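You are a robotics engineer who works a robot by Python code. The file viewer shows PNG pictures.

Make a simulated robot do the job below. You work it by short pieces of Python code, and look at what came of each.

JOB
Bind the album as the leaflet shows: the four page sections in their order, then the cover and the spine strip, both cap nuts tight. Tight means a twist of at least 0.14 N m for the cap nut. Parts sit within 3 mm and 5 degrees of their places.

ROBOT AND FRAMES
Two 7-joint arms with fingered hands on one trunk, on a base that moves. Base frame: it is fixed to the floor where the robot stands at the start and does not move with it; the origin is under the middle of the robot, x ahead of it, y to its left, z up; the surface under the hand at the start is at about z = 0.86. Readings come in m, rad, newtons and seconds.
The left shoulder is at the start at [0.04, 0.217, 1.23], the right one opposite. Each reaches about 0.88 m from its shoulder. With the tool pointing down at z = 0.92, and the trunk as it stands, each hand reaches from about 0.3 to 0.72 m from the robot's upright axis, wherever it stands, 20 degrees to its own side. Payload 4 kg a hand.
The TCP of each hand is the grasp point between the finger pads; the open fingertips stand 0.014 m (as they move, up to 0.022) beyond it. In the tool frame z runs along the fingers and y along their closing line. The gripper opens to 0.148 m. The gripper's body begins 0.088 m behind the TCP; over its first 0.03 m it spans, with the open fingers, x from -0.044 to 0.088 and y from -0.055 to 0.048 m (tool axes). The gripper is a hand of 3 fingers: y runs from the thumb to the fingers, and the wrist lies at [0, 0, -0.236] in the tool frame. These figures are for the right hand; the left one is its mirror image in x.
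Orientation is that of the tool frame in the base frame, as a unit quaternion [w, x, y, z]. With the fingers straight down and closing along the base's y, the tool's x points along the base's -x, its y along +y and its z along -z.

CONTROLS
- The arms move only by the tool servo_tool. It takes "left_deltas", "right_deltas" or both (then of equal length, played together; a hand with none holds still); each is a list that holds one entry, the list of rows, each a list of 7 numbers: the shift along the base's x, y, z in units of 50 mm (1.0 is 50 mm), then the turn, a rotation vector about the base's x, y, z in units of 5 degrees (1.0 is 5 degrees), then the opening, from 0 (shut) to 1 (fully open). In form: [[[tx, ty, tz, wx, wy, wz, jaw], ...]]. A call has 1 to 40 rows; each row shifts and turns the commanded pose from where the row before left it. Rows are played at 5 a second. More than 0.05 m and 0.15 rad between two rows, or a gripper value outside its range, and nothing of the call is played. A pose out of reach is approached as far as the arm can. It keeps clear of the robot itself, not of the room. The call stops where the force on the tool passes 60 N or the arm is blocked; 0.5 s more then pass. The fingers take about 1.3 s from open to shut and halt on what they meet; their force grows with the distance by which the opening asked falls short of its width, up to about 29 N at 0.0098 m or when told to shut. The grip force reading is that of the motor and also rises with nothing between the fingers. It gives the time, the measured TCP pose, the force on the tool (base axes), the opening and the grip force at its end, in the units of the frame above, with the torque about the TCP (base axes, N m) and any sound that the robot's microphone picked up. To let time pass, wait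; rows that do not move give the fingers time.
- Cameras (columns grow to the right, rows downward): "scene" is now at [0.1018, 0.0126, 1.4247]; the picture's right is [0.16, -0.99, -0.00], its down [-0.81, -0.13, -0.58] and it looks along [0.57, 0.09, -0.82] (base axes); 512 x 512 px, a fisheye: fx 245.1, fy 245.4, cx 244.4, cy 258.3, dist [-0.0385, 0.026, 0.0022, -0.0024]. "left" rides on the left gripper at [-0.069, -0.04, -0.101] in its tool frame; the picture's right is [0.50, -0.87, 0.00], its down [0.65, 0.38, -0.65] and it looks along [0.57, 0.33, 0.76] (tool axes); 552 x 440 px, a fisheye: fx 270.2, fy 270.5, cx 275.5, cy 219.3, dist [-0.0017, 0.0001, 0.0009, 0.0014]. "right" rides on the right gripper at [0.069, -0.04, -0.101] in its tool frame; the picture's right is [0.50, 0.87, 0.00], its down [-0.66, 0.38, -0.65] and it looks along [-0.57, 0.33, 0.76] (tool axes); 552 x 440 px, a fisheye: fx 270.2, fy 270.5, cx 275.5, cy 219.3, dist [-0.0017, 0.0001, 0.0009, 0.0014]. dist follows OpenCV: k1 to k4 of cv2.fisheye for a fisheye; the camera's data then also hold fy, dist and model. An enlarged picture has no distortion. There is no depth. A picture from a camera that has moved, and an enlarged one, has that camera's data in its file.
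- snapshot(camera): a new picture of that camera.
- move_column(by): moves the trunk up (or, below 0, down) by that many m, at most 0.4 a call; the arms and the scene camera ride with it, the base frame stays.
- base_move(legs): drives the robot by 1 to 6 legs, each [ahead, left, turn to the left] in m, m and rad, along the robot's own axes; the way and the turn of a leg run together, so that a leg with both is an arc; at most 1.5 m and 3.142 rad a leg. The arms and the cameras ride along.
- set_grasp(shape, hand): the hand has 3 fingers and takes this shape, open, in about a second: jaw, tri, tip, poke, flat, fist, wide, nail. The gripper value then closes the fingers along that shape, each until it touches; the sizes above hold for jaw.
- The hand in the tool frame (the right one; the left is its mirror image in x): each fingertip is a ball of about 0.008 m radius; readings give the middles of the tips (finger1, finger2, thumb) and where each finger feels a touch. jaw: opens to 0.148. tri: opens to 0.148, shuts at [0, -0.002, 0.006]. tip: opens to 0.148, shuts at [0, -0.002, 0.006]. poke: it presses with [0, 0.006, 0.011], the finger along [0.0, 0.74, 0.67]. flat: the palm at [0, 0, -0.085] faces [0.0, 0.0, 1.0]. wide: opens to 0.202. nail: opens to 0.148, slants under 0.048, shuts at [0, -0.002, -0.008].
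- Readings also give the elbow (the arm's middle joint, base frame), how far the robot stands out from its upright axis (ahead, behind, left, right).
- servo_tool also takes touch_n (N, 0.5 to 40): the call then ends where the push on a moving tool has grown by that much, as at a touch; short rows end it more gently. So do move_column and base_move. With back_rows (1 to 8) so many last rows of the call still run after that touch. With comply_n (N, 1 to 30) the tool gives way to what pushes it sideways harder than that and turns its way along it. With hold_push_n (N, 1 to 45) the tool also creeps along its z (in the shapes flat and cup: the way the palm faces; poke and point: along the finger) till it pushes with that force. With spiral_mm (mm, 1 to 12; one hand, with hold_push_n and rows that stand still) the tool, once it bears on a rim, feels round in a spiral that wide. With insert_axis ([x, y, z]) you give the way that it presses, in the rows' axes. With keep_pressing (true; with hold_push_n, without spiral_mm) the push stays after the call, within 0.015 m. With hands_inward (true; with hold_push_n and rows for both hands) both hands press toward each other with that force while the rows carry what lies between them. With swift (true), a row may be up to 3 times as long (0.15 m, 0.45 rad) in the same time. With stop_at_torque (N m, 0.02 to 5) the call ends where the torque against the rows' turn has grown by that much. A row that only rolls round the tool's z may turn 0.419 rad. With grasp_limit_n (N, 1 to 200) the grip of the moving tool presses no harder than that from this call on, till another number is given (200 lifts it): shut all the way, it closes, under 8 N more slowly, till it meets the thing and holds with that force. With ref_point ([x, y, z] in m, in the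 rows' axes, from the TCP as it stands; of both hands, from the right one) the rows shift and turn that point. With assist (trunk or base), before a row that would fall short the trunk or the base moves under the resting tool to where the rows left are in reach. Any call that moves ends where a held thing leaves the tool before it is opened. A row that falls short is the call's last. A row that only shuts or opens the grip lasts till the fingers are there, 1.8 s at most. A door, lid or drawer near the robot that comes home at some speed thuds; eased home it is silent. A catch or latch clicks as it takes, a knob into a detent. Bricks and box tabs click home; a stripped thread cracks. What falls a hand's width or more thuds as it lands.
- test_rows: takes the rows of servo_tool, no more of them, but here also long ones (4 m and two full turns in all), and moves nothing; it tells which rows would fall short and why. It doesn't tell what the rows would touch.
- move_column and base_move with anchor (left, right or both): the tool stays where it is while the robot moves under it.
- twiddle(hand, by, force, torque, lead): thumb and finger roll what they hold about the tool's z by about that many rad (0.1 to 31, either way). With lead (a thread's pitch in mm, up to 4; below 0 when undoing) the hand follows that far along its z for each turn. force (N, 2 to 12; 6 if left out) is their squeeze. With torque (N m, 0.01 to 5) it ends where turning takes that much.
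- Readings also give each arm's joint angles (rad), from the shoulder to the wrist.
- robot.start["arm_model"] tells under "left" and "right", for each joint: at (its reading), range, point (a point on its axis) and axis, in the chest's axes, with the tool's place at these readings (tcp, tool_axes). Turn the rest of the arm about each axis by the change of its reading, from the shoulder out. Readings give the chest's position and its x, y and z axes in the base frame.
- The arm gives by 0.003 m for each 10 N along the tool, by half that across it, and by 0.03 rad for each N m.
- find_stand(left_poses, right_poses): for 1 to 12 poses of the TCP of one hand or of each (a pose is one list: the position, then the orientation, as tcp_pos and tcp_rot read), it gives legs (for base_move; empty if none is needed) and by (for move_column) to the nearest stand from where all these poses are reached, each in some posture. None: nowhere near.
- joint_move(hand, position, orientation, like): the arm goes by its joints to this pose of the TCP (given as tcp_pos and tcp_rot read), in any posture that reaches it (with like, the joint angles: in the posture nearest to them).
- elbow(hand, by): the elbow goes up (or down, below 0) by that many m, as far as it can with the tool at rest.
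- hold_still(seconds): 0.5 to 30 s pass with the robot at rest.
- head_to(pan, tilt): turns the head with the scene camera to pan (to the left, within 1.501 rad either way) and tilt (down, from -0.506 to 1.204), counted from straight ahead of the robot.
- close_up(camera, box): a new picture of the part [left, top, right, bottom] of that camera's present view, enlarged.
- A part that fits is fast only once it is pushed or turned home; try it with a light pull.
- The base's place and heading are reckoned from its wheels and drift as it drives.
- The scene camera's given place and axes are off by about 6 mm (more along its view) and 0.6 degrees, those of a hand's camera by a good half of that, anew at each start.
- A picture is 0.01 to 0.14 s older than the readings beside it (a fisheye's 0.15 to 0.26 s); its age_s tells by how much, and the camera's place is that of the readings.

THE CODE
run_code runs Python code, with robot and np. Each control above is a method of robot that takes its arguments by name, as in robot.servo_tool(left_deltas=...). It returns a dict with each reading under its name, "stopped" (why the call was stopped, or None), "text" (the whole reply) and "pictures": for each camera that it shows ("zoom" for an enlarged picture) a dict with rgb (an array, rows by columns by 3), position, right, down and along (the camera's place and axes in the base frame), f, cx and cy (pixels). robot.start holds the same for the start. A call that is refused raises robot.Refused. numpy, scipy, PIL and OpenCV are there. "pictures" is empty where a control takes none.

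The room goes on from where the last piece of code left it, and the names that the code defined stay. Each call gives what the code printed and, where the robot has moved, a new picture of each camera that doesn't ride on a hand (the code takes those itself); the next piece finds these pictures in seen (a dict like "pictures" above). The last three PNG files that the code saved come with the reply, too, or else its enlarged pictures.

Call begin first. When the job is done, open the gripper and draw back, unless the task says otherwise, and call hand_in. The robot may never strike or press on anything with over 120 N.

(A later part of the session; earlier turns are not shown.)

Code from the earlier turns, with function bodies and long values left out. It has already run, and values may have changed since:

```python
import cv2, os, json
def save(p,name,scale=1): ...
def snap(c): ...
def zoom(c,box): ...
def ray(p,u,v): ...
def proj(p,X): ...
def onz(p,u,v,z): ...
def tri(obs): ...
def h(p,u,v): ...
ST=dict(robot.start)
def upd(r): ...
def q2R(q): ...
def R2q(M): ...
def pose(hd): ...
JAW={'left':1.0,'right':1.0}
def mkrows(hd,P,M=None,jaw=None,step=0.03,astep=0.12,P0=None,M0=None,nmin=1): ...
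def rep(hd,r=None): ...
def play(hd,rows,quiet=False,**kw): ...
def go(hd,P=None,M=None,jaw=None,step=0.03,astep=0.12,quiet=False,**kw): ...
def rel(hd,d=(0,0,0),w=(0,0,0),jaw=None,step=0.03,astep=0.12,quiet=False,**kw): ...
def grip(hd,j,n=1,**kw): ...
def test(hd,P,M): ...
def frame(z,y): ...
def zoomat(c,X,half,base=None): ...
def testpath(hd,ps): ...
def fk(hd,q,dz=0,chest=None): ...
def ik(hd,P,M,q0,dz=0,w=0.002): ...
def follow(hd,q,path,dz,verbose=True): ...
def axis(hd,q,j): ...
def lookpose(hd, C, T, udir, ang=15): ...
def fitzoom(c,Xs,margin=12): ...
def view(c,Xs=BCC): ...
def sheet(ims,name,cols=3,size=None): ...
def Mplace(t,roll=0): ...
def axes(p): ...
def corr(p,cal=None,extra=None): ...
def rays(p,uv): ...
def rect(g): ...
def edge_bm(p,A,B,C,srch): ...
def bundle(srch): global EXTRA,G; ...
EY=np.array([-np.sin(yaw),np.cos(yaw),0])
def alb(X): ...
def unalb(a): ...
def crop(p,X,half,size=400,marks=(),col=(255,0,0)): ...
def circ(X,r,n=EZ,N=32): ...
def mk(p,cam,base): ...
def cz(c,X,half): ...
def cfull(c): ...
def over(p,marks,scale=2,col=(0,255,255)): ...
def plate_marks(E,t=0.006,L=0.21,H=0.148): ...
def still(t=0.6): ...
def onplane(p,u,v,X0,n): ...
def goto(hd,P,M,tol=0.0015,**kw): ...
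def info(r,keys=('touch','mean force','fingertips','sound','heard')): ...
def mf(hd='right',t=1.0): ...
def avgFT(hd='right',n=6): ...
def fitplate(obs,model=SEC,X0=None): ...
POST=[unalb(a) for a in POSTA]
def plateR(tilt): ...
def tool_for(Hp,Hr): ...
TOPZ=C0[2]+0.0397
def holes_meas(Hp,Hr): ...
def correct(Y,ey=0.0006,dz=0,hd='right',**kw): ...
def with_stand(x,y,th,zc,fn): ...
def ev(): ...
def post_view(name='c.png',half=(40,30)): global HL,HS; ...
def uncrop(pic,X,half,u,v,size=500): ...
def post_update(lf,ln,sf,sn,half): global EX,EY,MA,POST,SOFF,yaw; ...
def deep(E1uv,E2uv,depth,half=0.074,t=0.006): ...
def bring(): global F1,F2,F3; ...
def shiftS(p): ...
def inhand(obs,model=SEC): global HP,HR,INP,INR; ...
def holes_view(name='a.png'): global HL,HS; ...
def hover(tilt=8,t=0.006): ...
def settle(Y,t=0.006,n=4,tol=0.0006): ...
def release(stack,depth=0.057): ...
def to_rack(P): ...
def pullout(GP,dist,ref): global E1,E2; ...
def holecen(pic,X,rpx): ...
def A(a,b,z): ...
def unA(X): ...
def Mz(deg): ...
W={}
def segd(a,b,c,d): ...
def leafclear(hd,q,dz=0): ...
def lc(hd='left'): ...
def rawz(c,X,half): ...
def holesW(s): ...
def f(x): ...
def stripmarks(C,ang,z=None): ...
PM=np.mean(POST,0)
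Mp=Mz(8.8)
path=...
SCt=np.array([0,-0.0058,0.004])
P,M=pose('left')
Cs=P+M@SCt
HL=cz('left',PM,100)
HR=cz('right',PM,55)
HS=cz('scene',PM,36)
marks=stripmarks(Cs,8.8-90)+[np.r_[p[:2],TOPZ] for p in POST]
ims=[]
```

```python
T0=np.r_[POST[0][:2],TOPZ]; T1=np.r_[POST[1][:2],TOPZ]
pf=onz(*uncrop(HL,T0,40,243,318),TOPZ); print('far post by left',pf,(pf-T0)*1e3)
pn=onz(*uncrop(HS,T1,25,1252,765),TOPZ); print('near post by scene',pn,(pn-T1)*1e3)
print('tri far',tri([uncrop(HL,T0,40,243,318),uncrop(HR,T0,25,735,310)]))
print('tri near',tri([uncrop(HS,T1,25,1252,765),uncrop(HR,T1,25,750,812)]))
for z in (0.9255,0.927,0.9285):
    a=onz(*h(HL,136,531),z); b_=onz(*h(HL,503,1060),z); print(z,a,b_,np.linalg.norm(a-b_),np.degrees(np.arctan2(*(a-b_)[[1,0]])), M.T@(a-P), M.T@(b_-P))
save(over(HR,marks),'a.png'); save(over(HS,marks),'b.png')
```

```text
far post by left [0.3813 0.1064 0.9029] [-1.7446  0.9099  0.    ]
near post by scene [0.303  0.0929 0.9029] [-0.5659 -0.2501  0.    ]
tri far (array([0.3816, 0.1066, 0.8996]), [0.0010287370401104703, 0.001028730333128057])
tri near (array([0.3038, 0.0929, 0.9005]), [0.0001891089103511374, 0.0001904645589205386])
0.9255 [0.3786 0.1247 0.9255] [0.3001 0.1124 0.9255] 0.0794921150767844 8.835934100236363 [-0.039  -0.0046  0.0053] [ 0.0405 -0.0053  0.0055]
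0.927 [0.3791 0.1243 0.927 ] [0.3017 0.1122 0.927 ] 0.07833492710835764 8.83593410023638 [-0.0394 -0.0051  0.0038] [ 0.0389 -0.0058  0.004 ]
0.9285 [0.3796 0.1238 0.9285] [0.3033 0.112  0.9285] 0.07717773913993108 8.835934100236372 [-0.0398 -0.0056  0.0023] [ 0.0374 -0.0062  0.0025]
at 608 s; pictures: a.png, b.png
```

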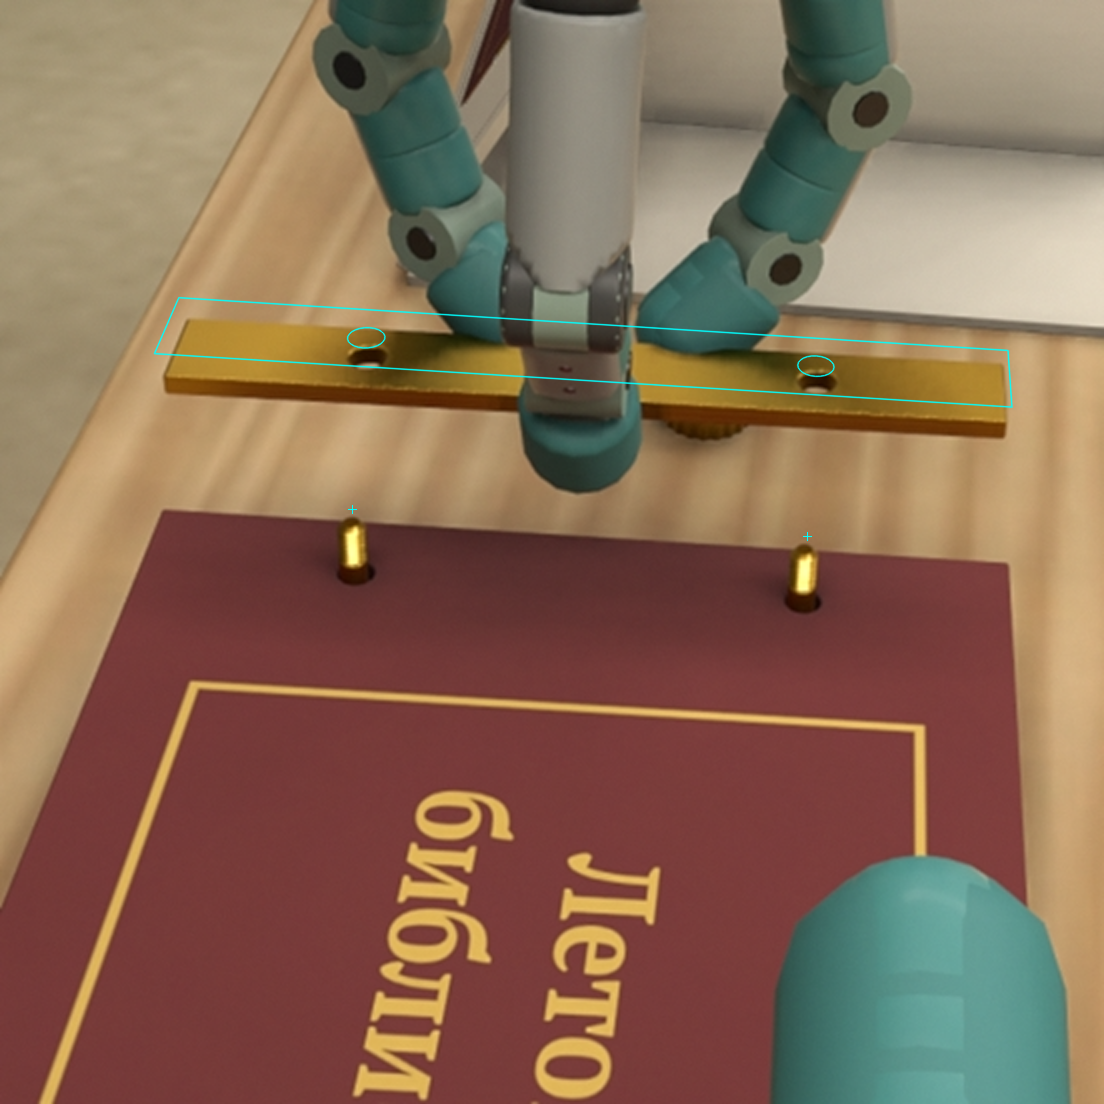

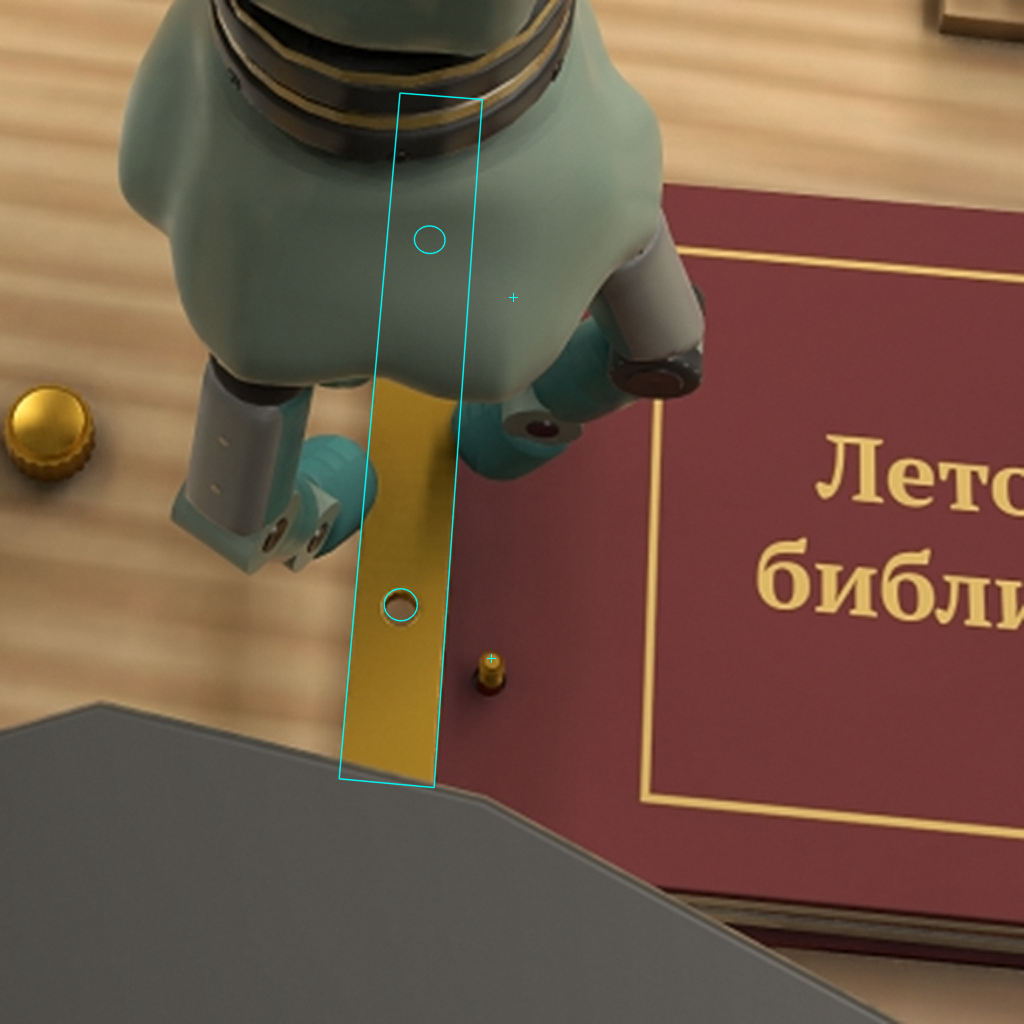

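```python
hn=onz(*h(HS,400,608),0.926); hf_=onz(*h(HL,136,531),0.926)
d1=pf-hf_; d2=pn-hn; print(d1*1e3,d2*1e3)
dd=(d1+d2)/2; dd[2]=0
P0,M0=pose('left')
r=rel('left',dd,step=0.008); 
r=rel('left',(0,0,0.9138-P0[2]),step=0.005,touch_n=3); mf('left'); lc()
def strip_view():
    global HL,HR,HS
    still(); P,M=pose('left'); print(P)
    HL=cz('left',PM,100); HR=cz('right',PM,45); HS=cz('scene',T1,14)
    ims=[crop(HL,T0,60,500),crop(HR,T0,60,500),cv2.resize(cz('scene',PM,36)['rgb'],(500,500)),crop(HL,T1,60,500),crop(HR,T1,60,500),crop(HS,T1,90,500)]
    sheet(ims,'b.png',3,500)
strip_view()
```

```text
[  2.5463 -18.1526 -23.0586] [  2.6734 -18.7073 -23.0586]
left t=609.2 p [0.3426 0.1045 0.9317] z [-0.0018 -0.0021 -1.    ] y [-0.1476  0.989  -0.0018] F [-0.3, 0.6, 0.0] T [0.01, -0.03, 0.01] w 0.0235 gf 4.3 
    left_touch: [[-0.0142, 0.0026, 0.0052], [0.0136, 0.0035, 0.0047], [-0.0006, -0.0138, 0.0062]]
left t=610.5 p [0.3419 0.1047 0.9129] z [-0.0017 -0.0041 -1.    ] y [-0.1457  0.9893 -0.0038] F [0.2, 0.4, -0.9] T [0.01, 0.02, 0.04] w 0.0237 gf 4.1 
    left_touch: [[-0.0145, 0.0029, 0.0052], [0.0142, 0.0029, 0.0053], [-0.0001, -0.0145, 0.0068]]
left meanF [0.0, 0.04, -0.89] T [0.03, -0.01, 0.0] tips [[-0.0136, 0.0086, 0.0048], [0.0142, 0.0102, 0.0053], [0.0002, -0.0211, 0.0056]] touch [[-0.0138, 0.0027, 0.0051], [0.0143, 0.0033, 0.0054], [-0.0003, -0.0153, 0.0059]] w 0.0236 gf 4.1
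  clear upper/fore/hand [0.171, 0.112, 0.136] elbow [0.4097, 0.3358, 1.2943] [1.508, 0.562, -2.192, 2.175, -2.388, 1.267, 0.229]
[0.3418 0.105  0.913 ]
at 612 s; pictures: scene, b.png
```

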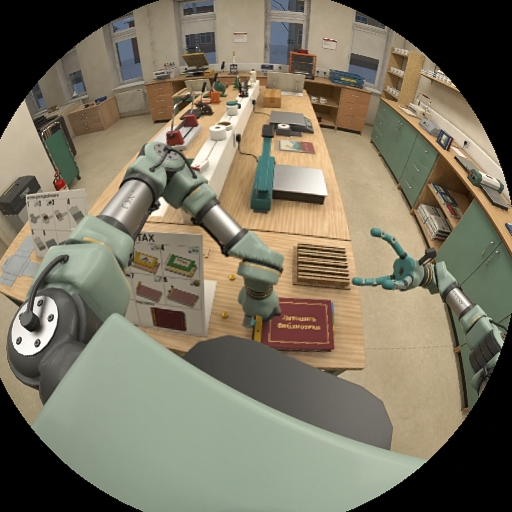

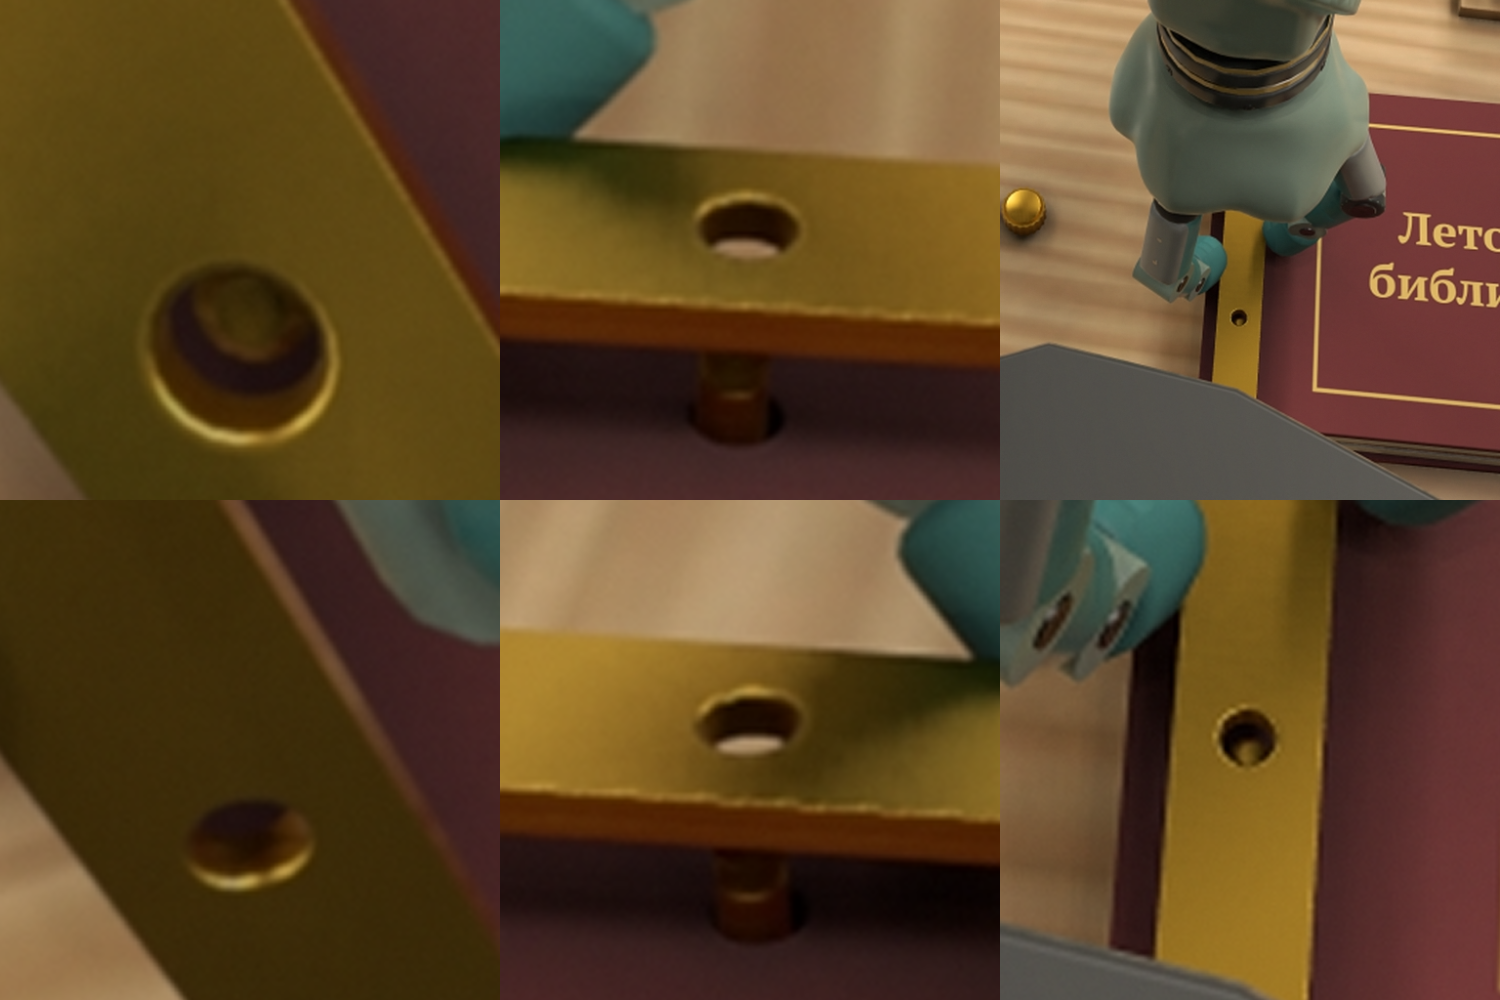

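```python
r=rel('left',(0,0,-0.0065),step=0.001,touch_n=2); mf('left'); lc()
strip_view()
```

```text
left t=613.8 p [0.3424 0.1062 0.9071] z [-0.0017 -0.0041 -1.    ] y [-0.1457  0.9893 -0.0038] F [-0.4, 0.3, -0.9] T [-0.02, -0.03, 0.01] w 0.0243 gf 4.3 
    left_touch: [[-0.0139, 0.0027, 0.0046], [0.0134, 0.0031, 0.0054], [0.0002, -0.0149, 0.0056]]
left meanF [-0.04, -0.23, -0.94] T [0.03, -0.01, 0.01] tips [[-0.0143, 0.0091, 0.0045], [0.0134, 0.0094, 0.0053], [0.0002, -0.0211, 0.0056]] touch [[-0.0138, 0.0035, 0.0043], [0.0126, 0.0027, 0.0052], [0.0, -0.0147, 0.0059]] w 0.0243 gf 3.8
  clear upper/fore/hand [0.167, 0.107, 0.136] elbow [0.4113, 0.335, 1.2909] [1.494, 0.56, -2.196, 2.161, -2.395, 1.26, 0.227]
[0.3424 0.1062 0.9071]
at 615 s; pictures: scene, b.png
```

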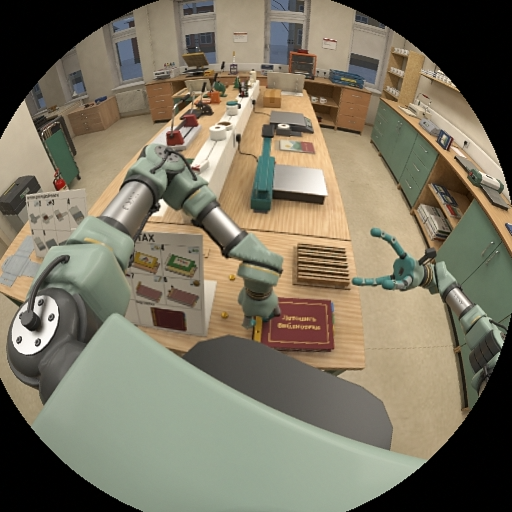

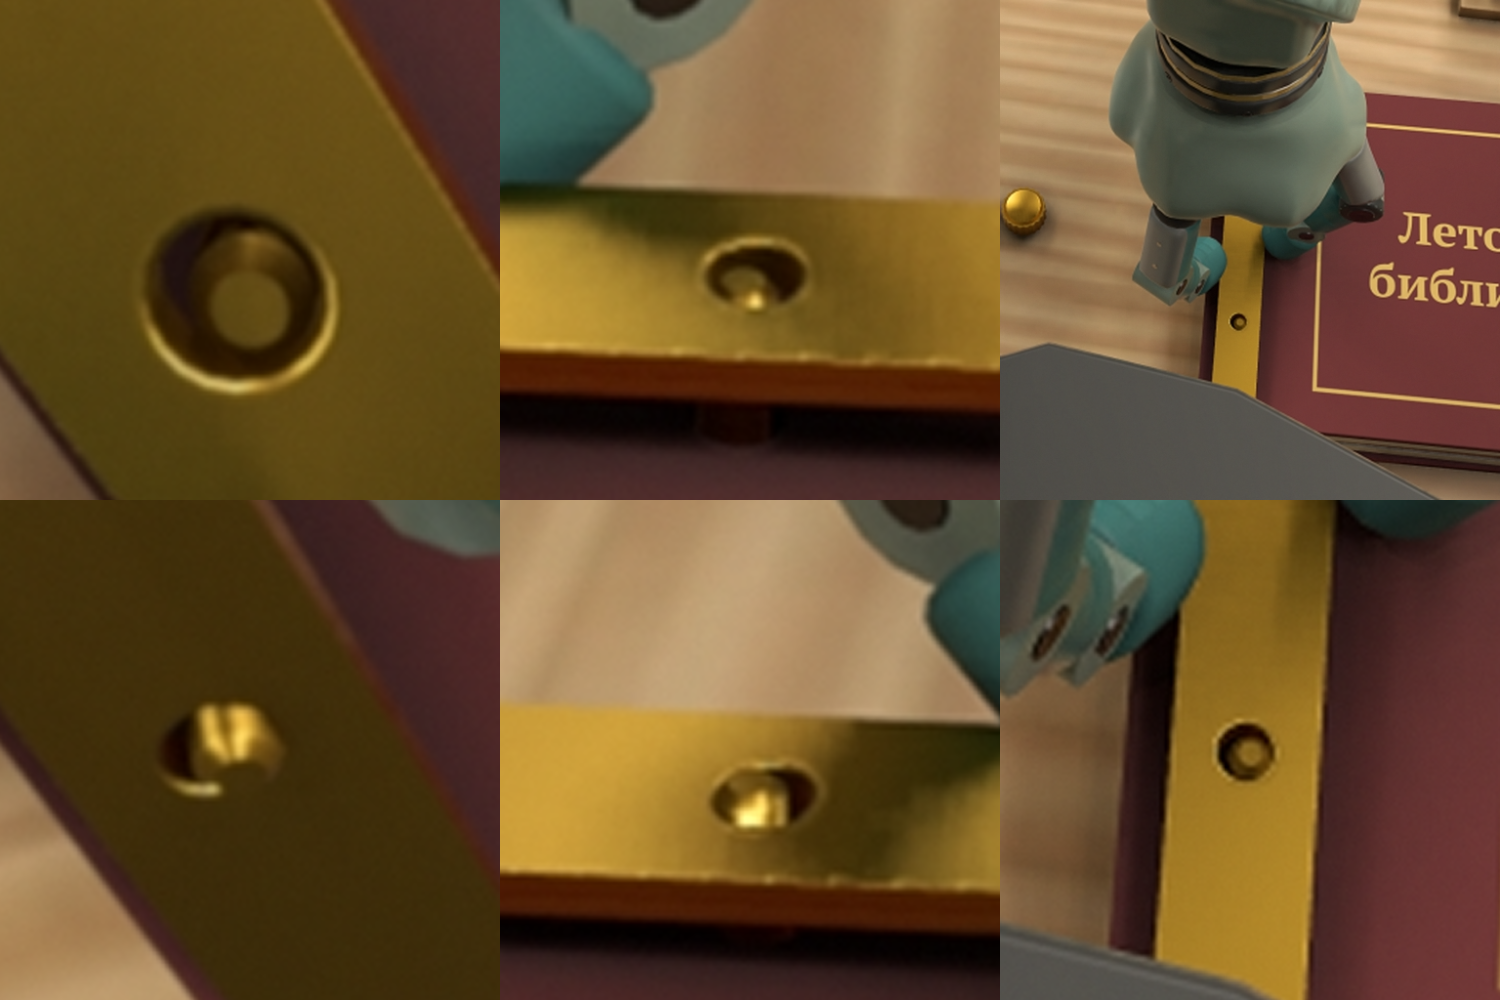

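```python
r=rel('left',(0,0,-0.003),step=0.001,touch_n=1.5); mf('left')
if r['stopped']: r=rel('left',(0,0,0.0005))
r=grip('left',0.2,n=2); r=grip('left',0.3,n=3); mf('left')
strip_view()
```

```text
left t=616.4 p [0.342  0.1051 0.907 ] z [-0.0017 -0.0041 -1.    ] y [-0.1457  0.9893 -0.0038] F [-0.3, 0.2, 0.8] T [-0.06, 0.0, 0.02] w 0.0243 gf 3.9 STOP:stopped in row 3 (left hand): the force on the tool changed by as much as was asked; the commanded pose now lies on the row's line, as far along as the tool got
    left_touch: [[-0.0135, 0.0034, 0.0042], [0.0129, 0.0035, 0.0051], [0.0007, -0.0174, 0.0081]]
left meanF [-0.27, -0.27, 0.53] T [-0.01, -0.03, 0.01] tips [[-0.0143, 0.0091, 0.0045], [0.0134, 0.0094, 0.0053], [0.0002, -0.0211, 0.0056]] touch [[-0.0144, 0.0035, 0.0044], [0.013, 0.0029, 0.0052], [-0.0004, -0.0165, 0.0078]] w 0.0243 gf 4.4
left t=617.7 p [0.3419 0.1051 0.9071] z [-0.0017 -0.0041 -1.    ] y [-0.1457  0.9893 -0.0038] F [0.1, -0.4, -0.6] T [-0.01, 0.01, 0.05] w 0.0243 gf 4.1 
    left_touch: [[-0.014, 0.0028, 0.005], [0.0128, 0.0028, 0.0049], [-0.0005, -0.0147, 0.0055]]
left t=619.0 p [0.3419 0.1055 0.9077] z [-0.0017 -0.0041 -1.    ] y [-0.1457  0.9893 -0.0038] F [0.4, -0.1, 0.3] T [-0.03, -0.02, -0.01] w 0.0279 gf 0.2 
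left t=620.2 p [0.3419 0.1056 0.9077] z [-0.0017 -0.0041 -1.    ] y [-0.1457  0.9893 -0.0038] F [-0.2, 0.1, 0.7] T [0.02, 0.0, -0.05] w 0.0435 gf 0.1 
left meanF [0.07, -0.15, 0.14] T [-0.01, -0.04, 0.0] tips [[-0.0255, 0.0147, 0.0065], [0.025, 0.0156, 0.0066], [0.0, -0.0301, 0.0066]] touch None w 0.0435 gf 0.0
[0.3419 0.1056 0.9077]
at 622 s; pictures: scene, b.png
```

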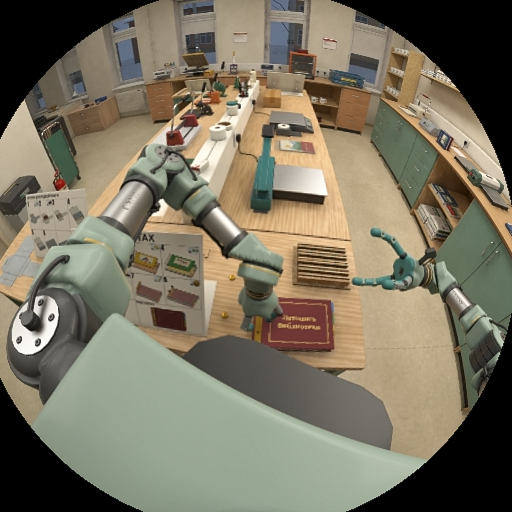

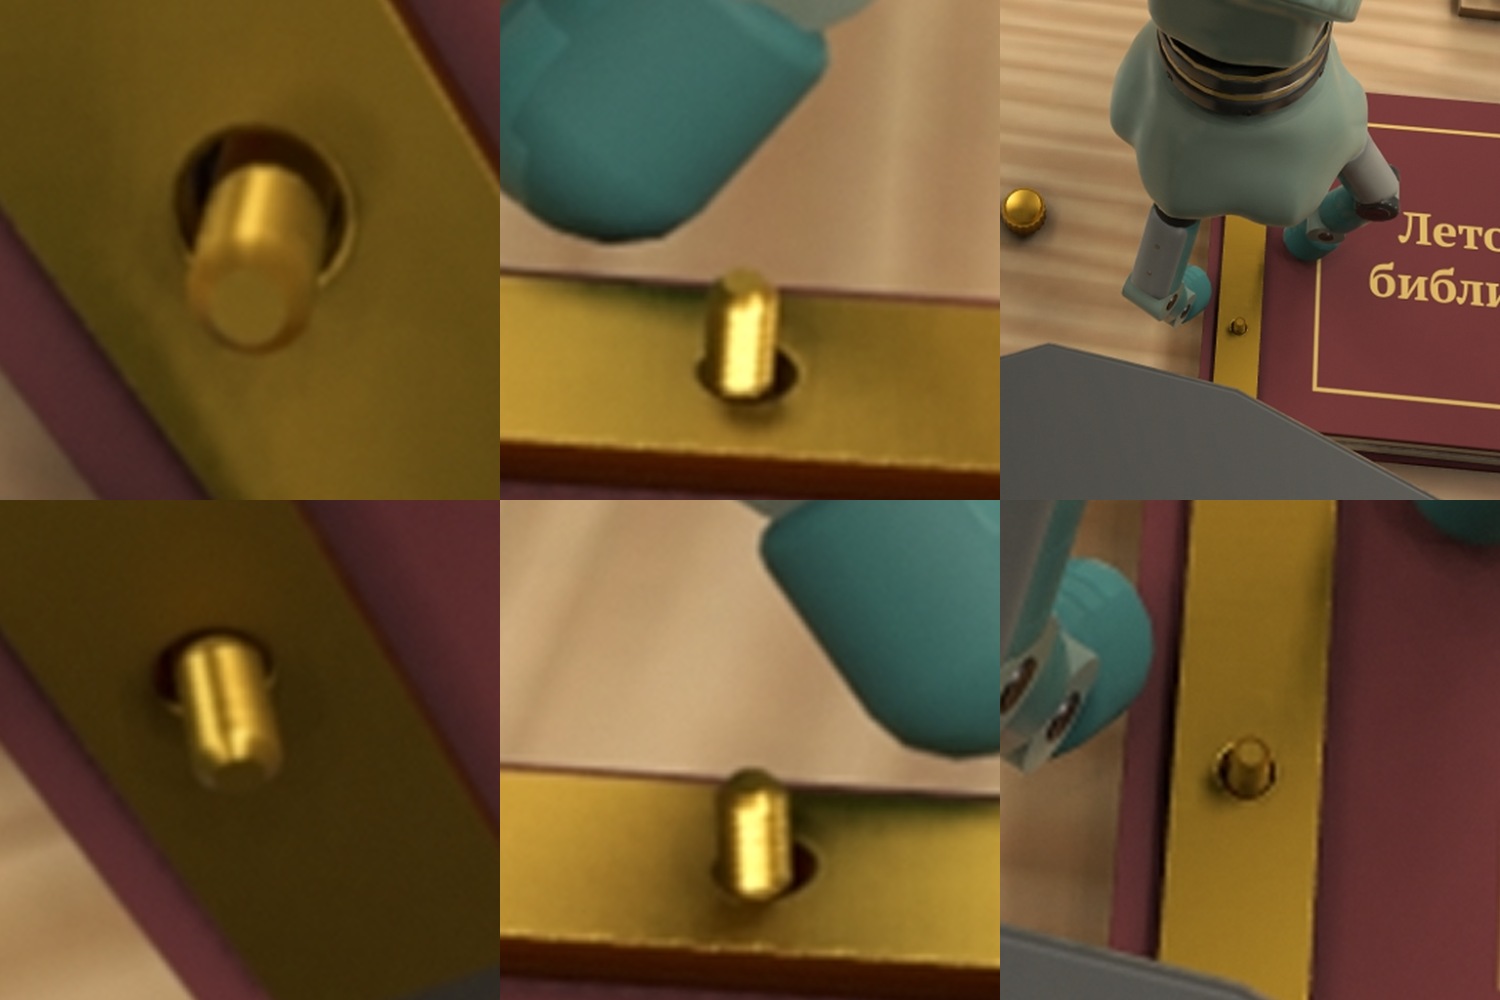

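```python
r=rel('left',(0,0,0.04),step=0.01); r=go('left',(0.345,0.09,1.02),Mp,step=0.03); lc(); still()
NF=np.array(W['nutF']); NN=np.array(W['nutN']); print(NF,NN)
a=cfull('left'); b=cz('right',PM,70); c=cz('right',NN,14); d=cz('left',NN,25)
sheet([a,b,c,d],'a.png',2,700)
```

```text
left t=623.1 p [0.3416 0.1055 0.9479] z [-0.0017 -0.0041 -1.    ] y [-0.1457  0.9893 -0.0038] F [0.2, 0.2, 0.1] T [-0.02, -0.01, 0.0] w 0.0435 gf 0.0 
left t=624.2 p [0.345  0.0914 1.0186] z [-0.0043  0.0037 -1.    ] y [-0.1555  0.9878  0.0043] F [-0.3, 0.4, 1.0] T [0.03, -0.02, -0.02] w 0.0437 gf 0.1 
  clear upper/fore/hand [0.243, 0.196, 0.155] elbow [0.4132, 0.3382, 1.3673] [1.728, 0.572, -2.063, 2.285, -2.14, 1.396, 0.157]
[0.4795 0.2161 0.869 ] [0.3454 0.2014 0.8693]
at 625 s; pictures: scene, a.png
```

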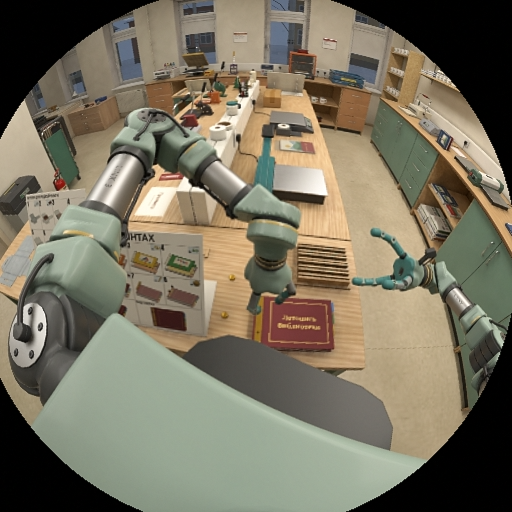

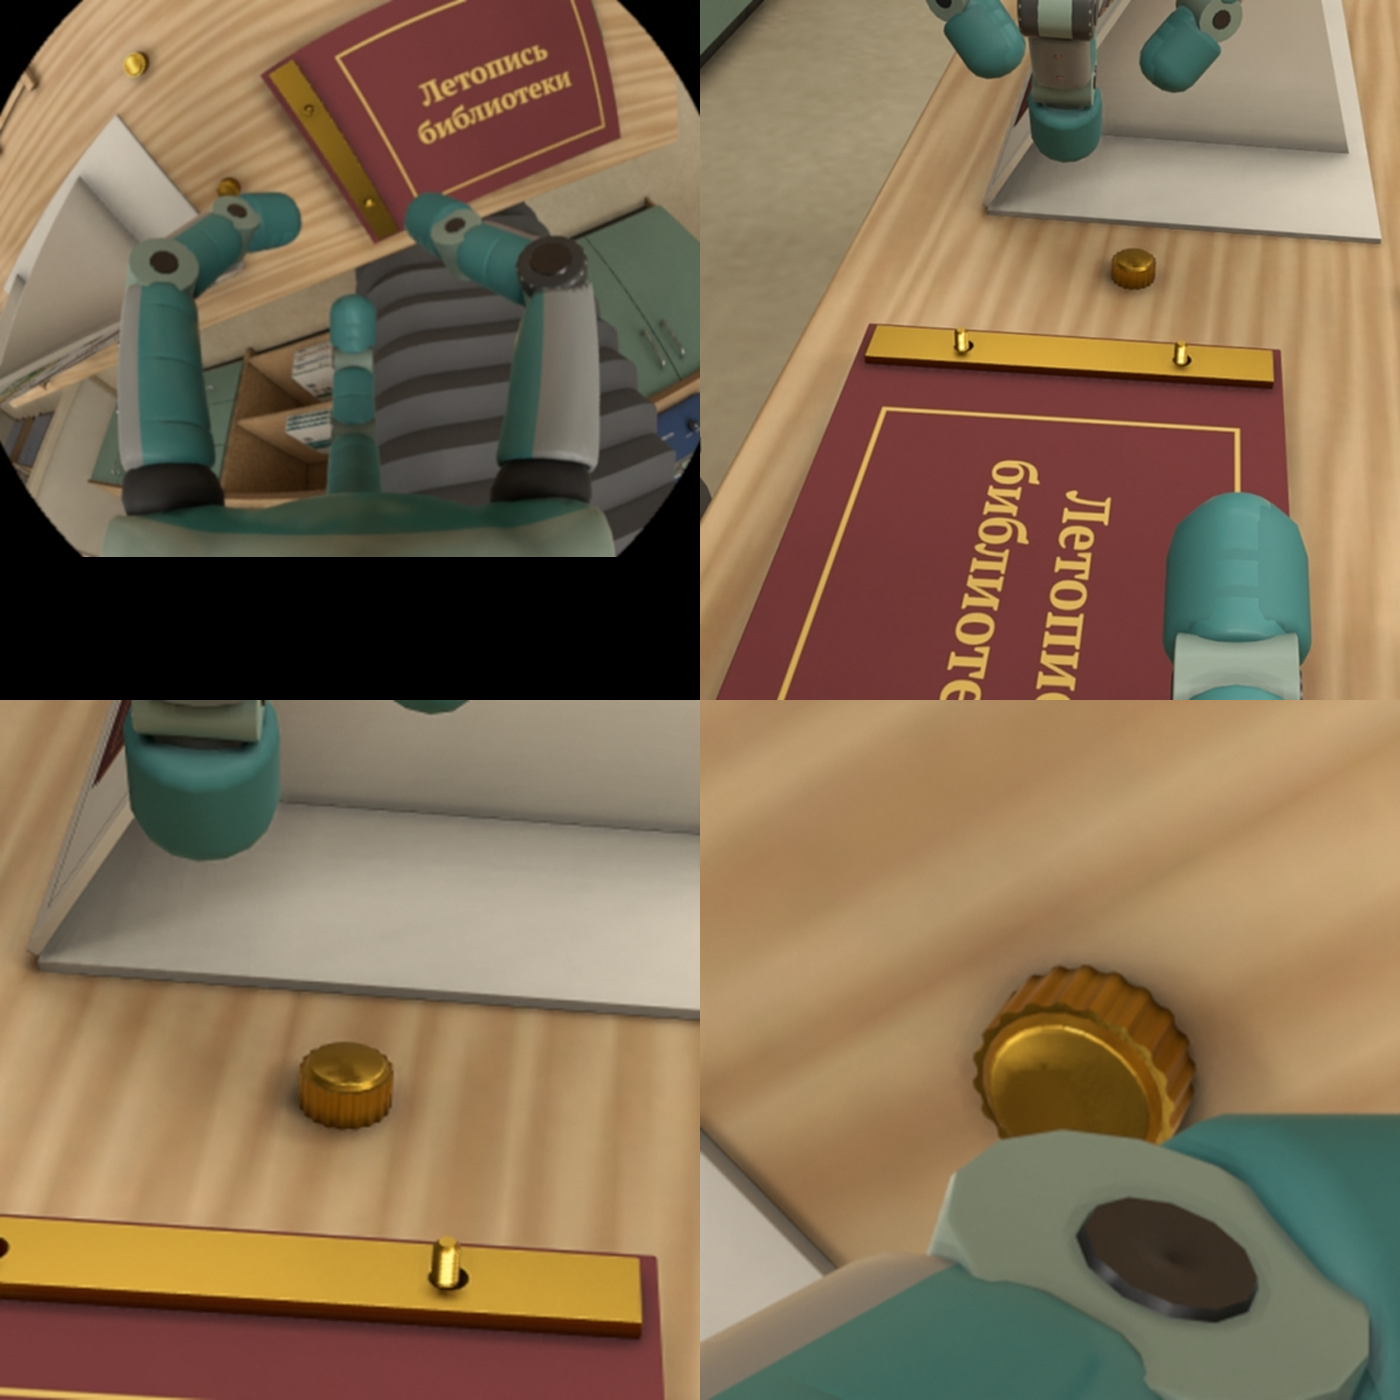

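```python
r=go('left',(0.42,0.05,1.05),Mp,step=0.03)
r=upd(robot.set_grasp(shape='nail',hand='left')); JAW['left']=1.0; print(r['text'])
ims=[]
for j in (0.33,0.2,0.12):
    r=grip('left',j,n=2); mf('left'); P,M=pose('left'); ims.append(cz('right',P+[0,0,0.03],130))
sheet(ims,'a.png',3,600)
```

```text
left t=626.4 p [0.42   0.0478 1.0508] z [ 0.0043 -0.0037 -1.    ] y [-0.1555  0.9878 -0.0043] F [-0.7, -0.5, -0.2] T [0.0, -0.02, -0.01] w 0.0437 gf 0.1 
time_s: 627.3
left_tcp_pos: [0.4188, 0.0504, 1.05]
left_tcp_rot: [0.002, -0.078, 0.997, -0.002]
left_force: [0.6, 0.4, -0.6]
left_wrist_torque: [0.02, -0.03, 0.01]
left_width: 0.1405
left_finger_force: 0.0
left_shape: nail
left_fingertips: [[-0.0691, 0.0403, 0.0067], [0.0695, 0.0402, 0.0069], [0.0, -0.0805, 0.0062]]
left_joint angles: [1.799, 0.497, -2.021, 1.99, -1.923, 1.393, -0.115]
left_elbow: [0.4129, 0.312, 1.39]
right_tcp_pos: [0.4201, -0.1405, 1.1207]
right_tcp_rot: [0.667, -0.524, -0.393, -0.356]
right_force: [0.3, 0.2, 0.6]
right_wrist_torque: [-0.04, -0.02, 0.05]
right_width: 0.1324
right_finger_force: 0.1
right_shape: jaw
right_fingertips: [[0.0635, 0.0364, 0.0059], [-0.0643, 0.0377, 0.0063], [-0.0001, -0.0743, 0.0065]]
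right_joint angles: [1.124, 0.553, -1.504, 1.031, -2.637, -1.848, 0.667]
right_elbow: [0.1914, -0.4038, 1.1928]
trunk travel left (down, up): [-0.502, 0.003]
robot x, y, heading: [-0.0323, 0.0492, -0.254]
stands out: [0.637, 0.276, 0.439, 0.451]
chest position: [-0.0289, 0.0475, 1.3281]
chest axes: [[0.9675, -0.2529, -0.005], [0.253, 0.9675, 0.0004], [0.0047, -0.0016, 1.0]]
head pan, tilt: [0.499, 0.901]
left t=629.7 p [0.4187 0.0504 1.05  ] z [ 0.0043 -0.0037 -1.    ] y [-0.1555  0.9878 -0.0043] F [-0.9, -0.5, 0.0] T [0.05, -0.04, -0.02] w 0.0499 gf 0.0 
left meanF [0.36, -0.02, -0.06] T [0.0, -0.01, -0.02] tips [[-0.0274, 0.016, -0.007], [0.0283, 0.0172, -0.007], [0.0003, -0.0331, -0.0067]] touch None w 0.0498 gf 0.0
left t=632.3 p [0.4187 0.0504 1.05  ] z [ 0.0043 -0.0037 -1.    ] y [-0.1555  0.9878 -0.0043] F [0.5, 0.0, -0.2] T [-0.01, 0.02, 0.02] w 0.0289 gf 0.1 
left meanF [0.06, -0.01, -0.08] T [0.02, 0.01, -0.01] tips [[-0.0198, 0.011, -0.0084], [0.0203, 0.0107, -0.0078], [0.0, -0.0228, -0.0089]] touch None w 0.0294 gf 0.2
left t=634.4 p [0.4187 0.0504 1.05  ] z [ 0.0043 -0.0037 -1.    ] y [-0.1555  0.9878 -0.0043] F [1.1, 0.0, 0.4] T [0.01, 0.0, 0.02] w 0.0174 gf 0.1 
left meanF [-0.14, 0.19, -0.07] T [-0.01, 0.0, -0.01] tips [[-0.0135, 0.0079, -0.0086], [0.0137, 0.0085, -0.0084], [-0.0001, -0.0168, -0.0079]] touch None w 0.0173 gf 0.0
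at 635 s; pictures: scene, a.png
```

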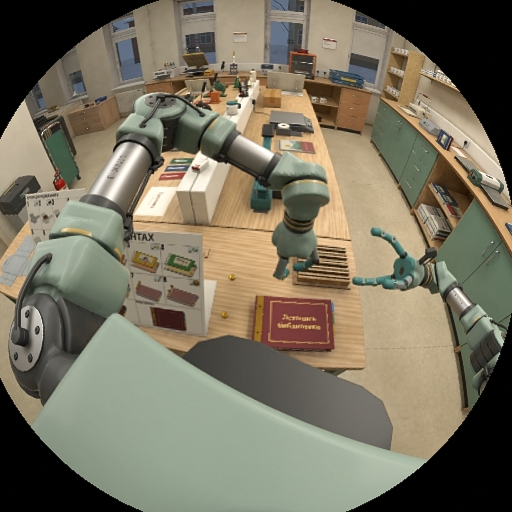

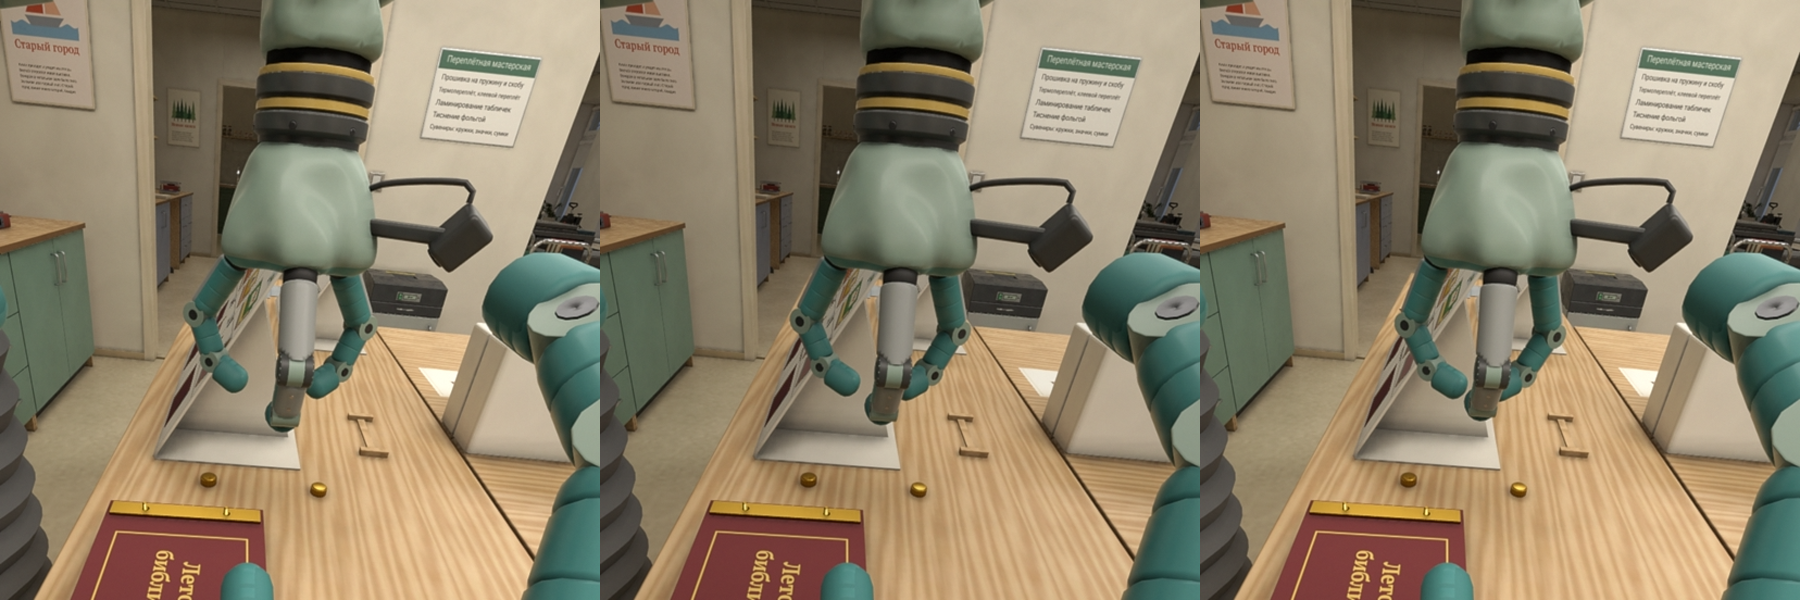

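```python
r=grip('left',0.2,n=2); still(); P,M=pose('left')
a=cz('right',P+[0,0,0.015],46); b=cz('left',P+[0,0,0.008],90)
sheet([a,b],'a.png',2,800)
```

```text
left t=636.4 p [0.4187 0.0504 1.05  ] z [ 0.0043 -0.0037 -1.    ] y [-0.1555  0.9878 -0.0043] F [0.0, 0.7, 0.9] T [0.01, 0.02, 0.01] w 0.0294 gf 0.1
at 637 s; pictures: scene, a.png
```

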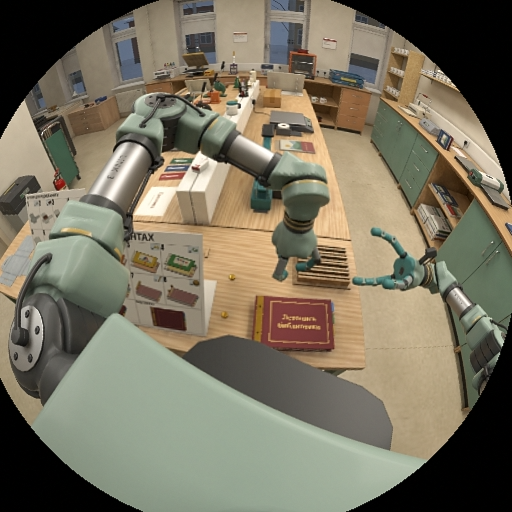

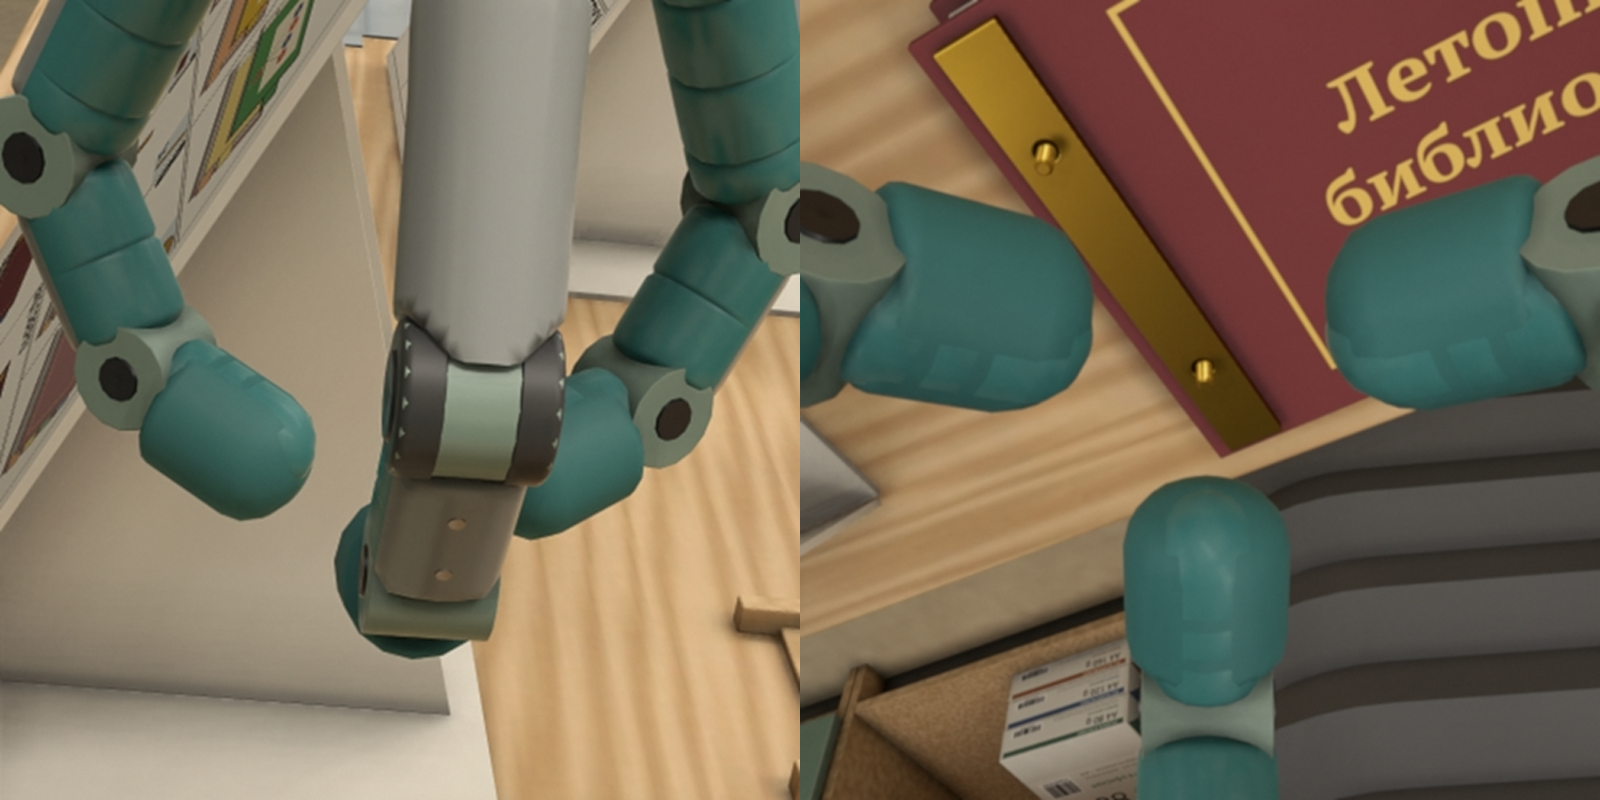

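```python
def cyl(C,r,z0,z1):
    th=np.linspace(0,2*np.pi,33); return [np.array([[C[0]+r*np.cos(t),C[1]+r*np.sin(t),z] for t in th]) for z in (z0,z1)]
NP={}
ims=[]
for nm,N in(('F',NF),('N',NN)):
    for cam,hf in(('left',16),('right',10),('scene',8)):
        p=cz(cam,N-[0,0,0.004],hf); NP[nm,cam]=p
        ims.append(crop(p,N-[0,0,0.004],{'left':130,'right':70,'scene':50}[cam],500,cyl(N,0.009,0.860,0.869),(0,255,255)))
sheet(ims,'a.png',3,500)
```

```text
at 637 s; pictures: a.png
```

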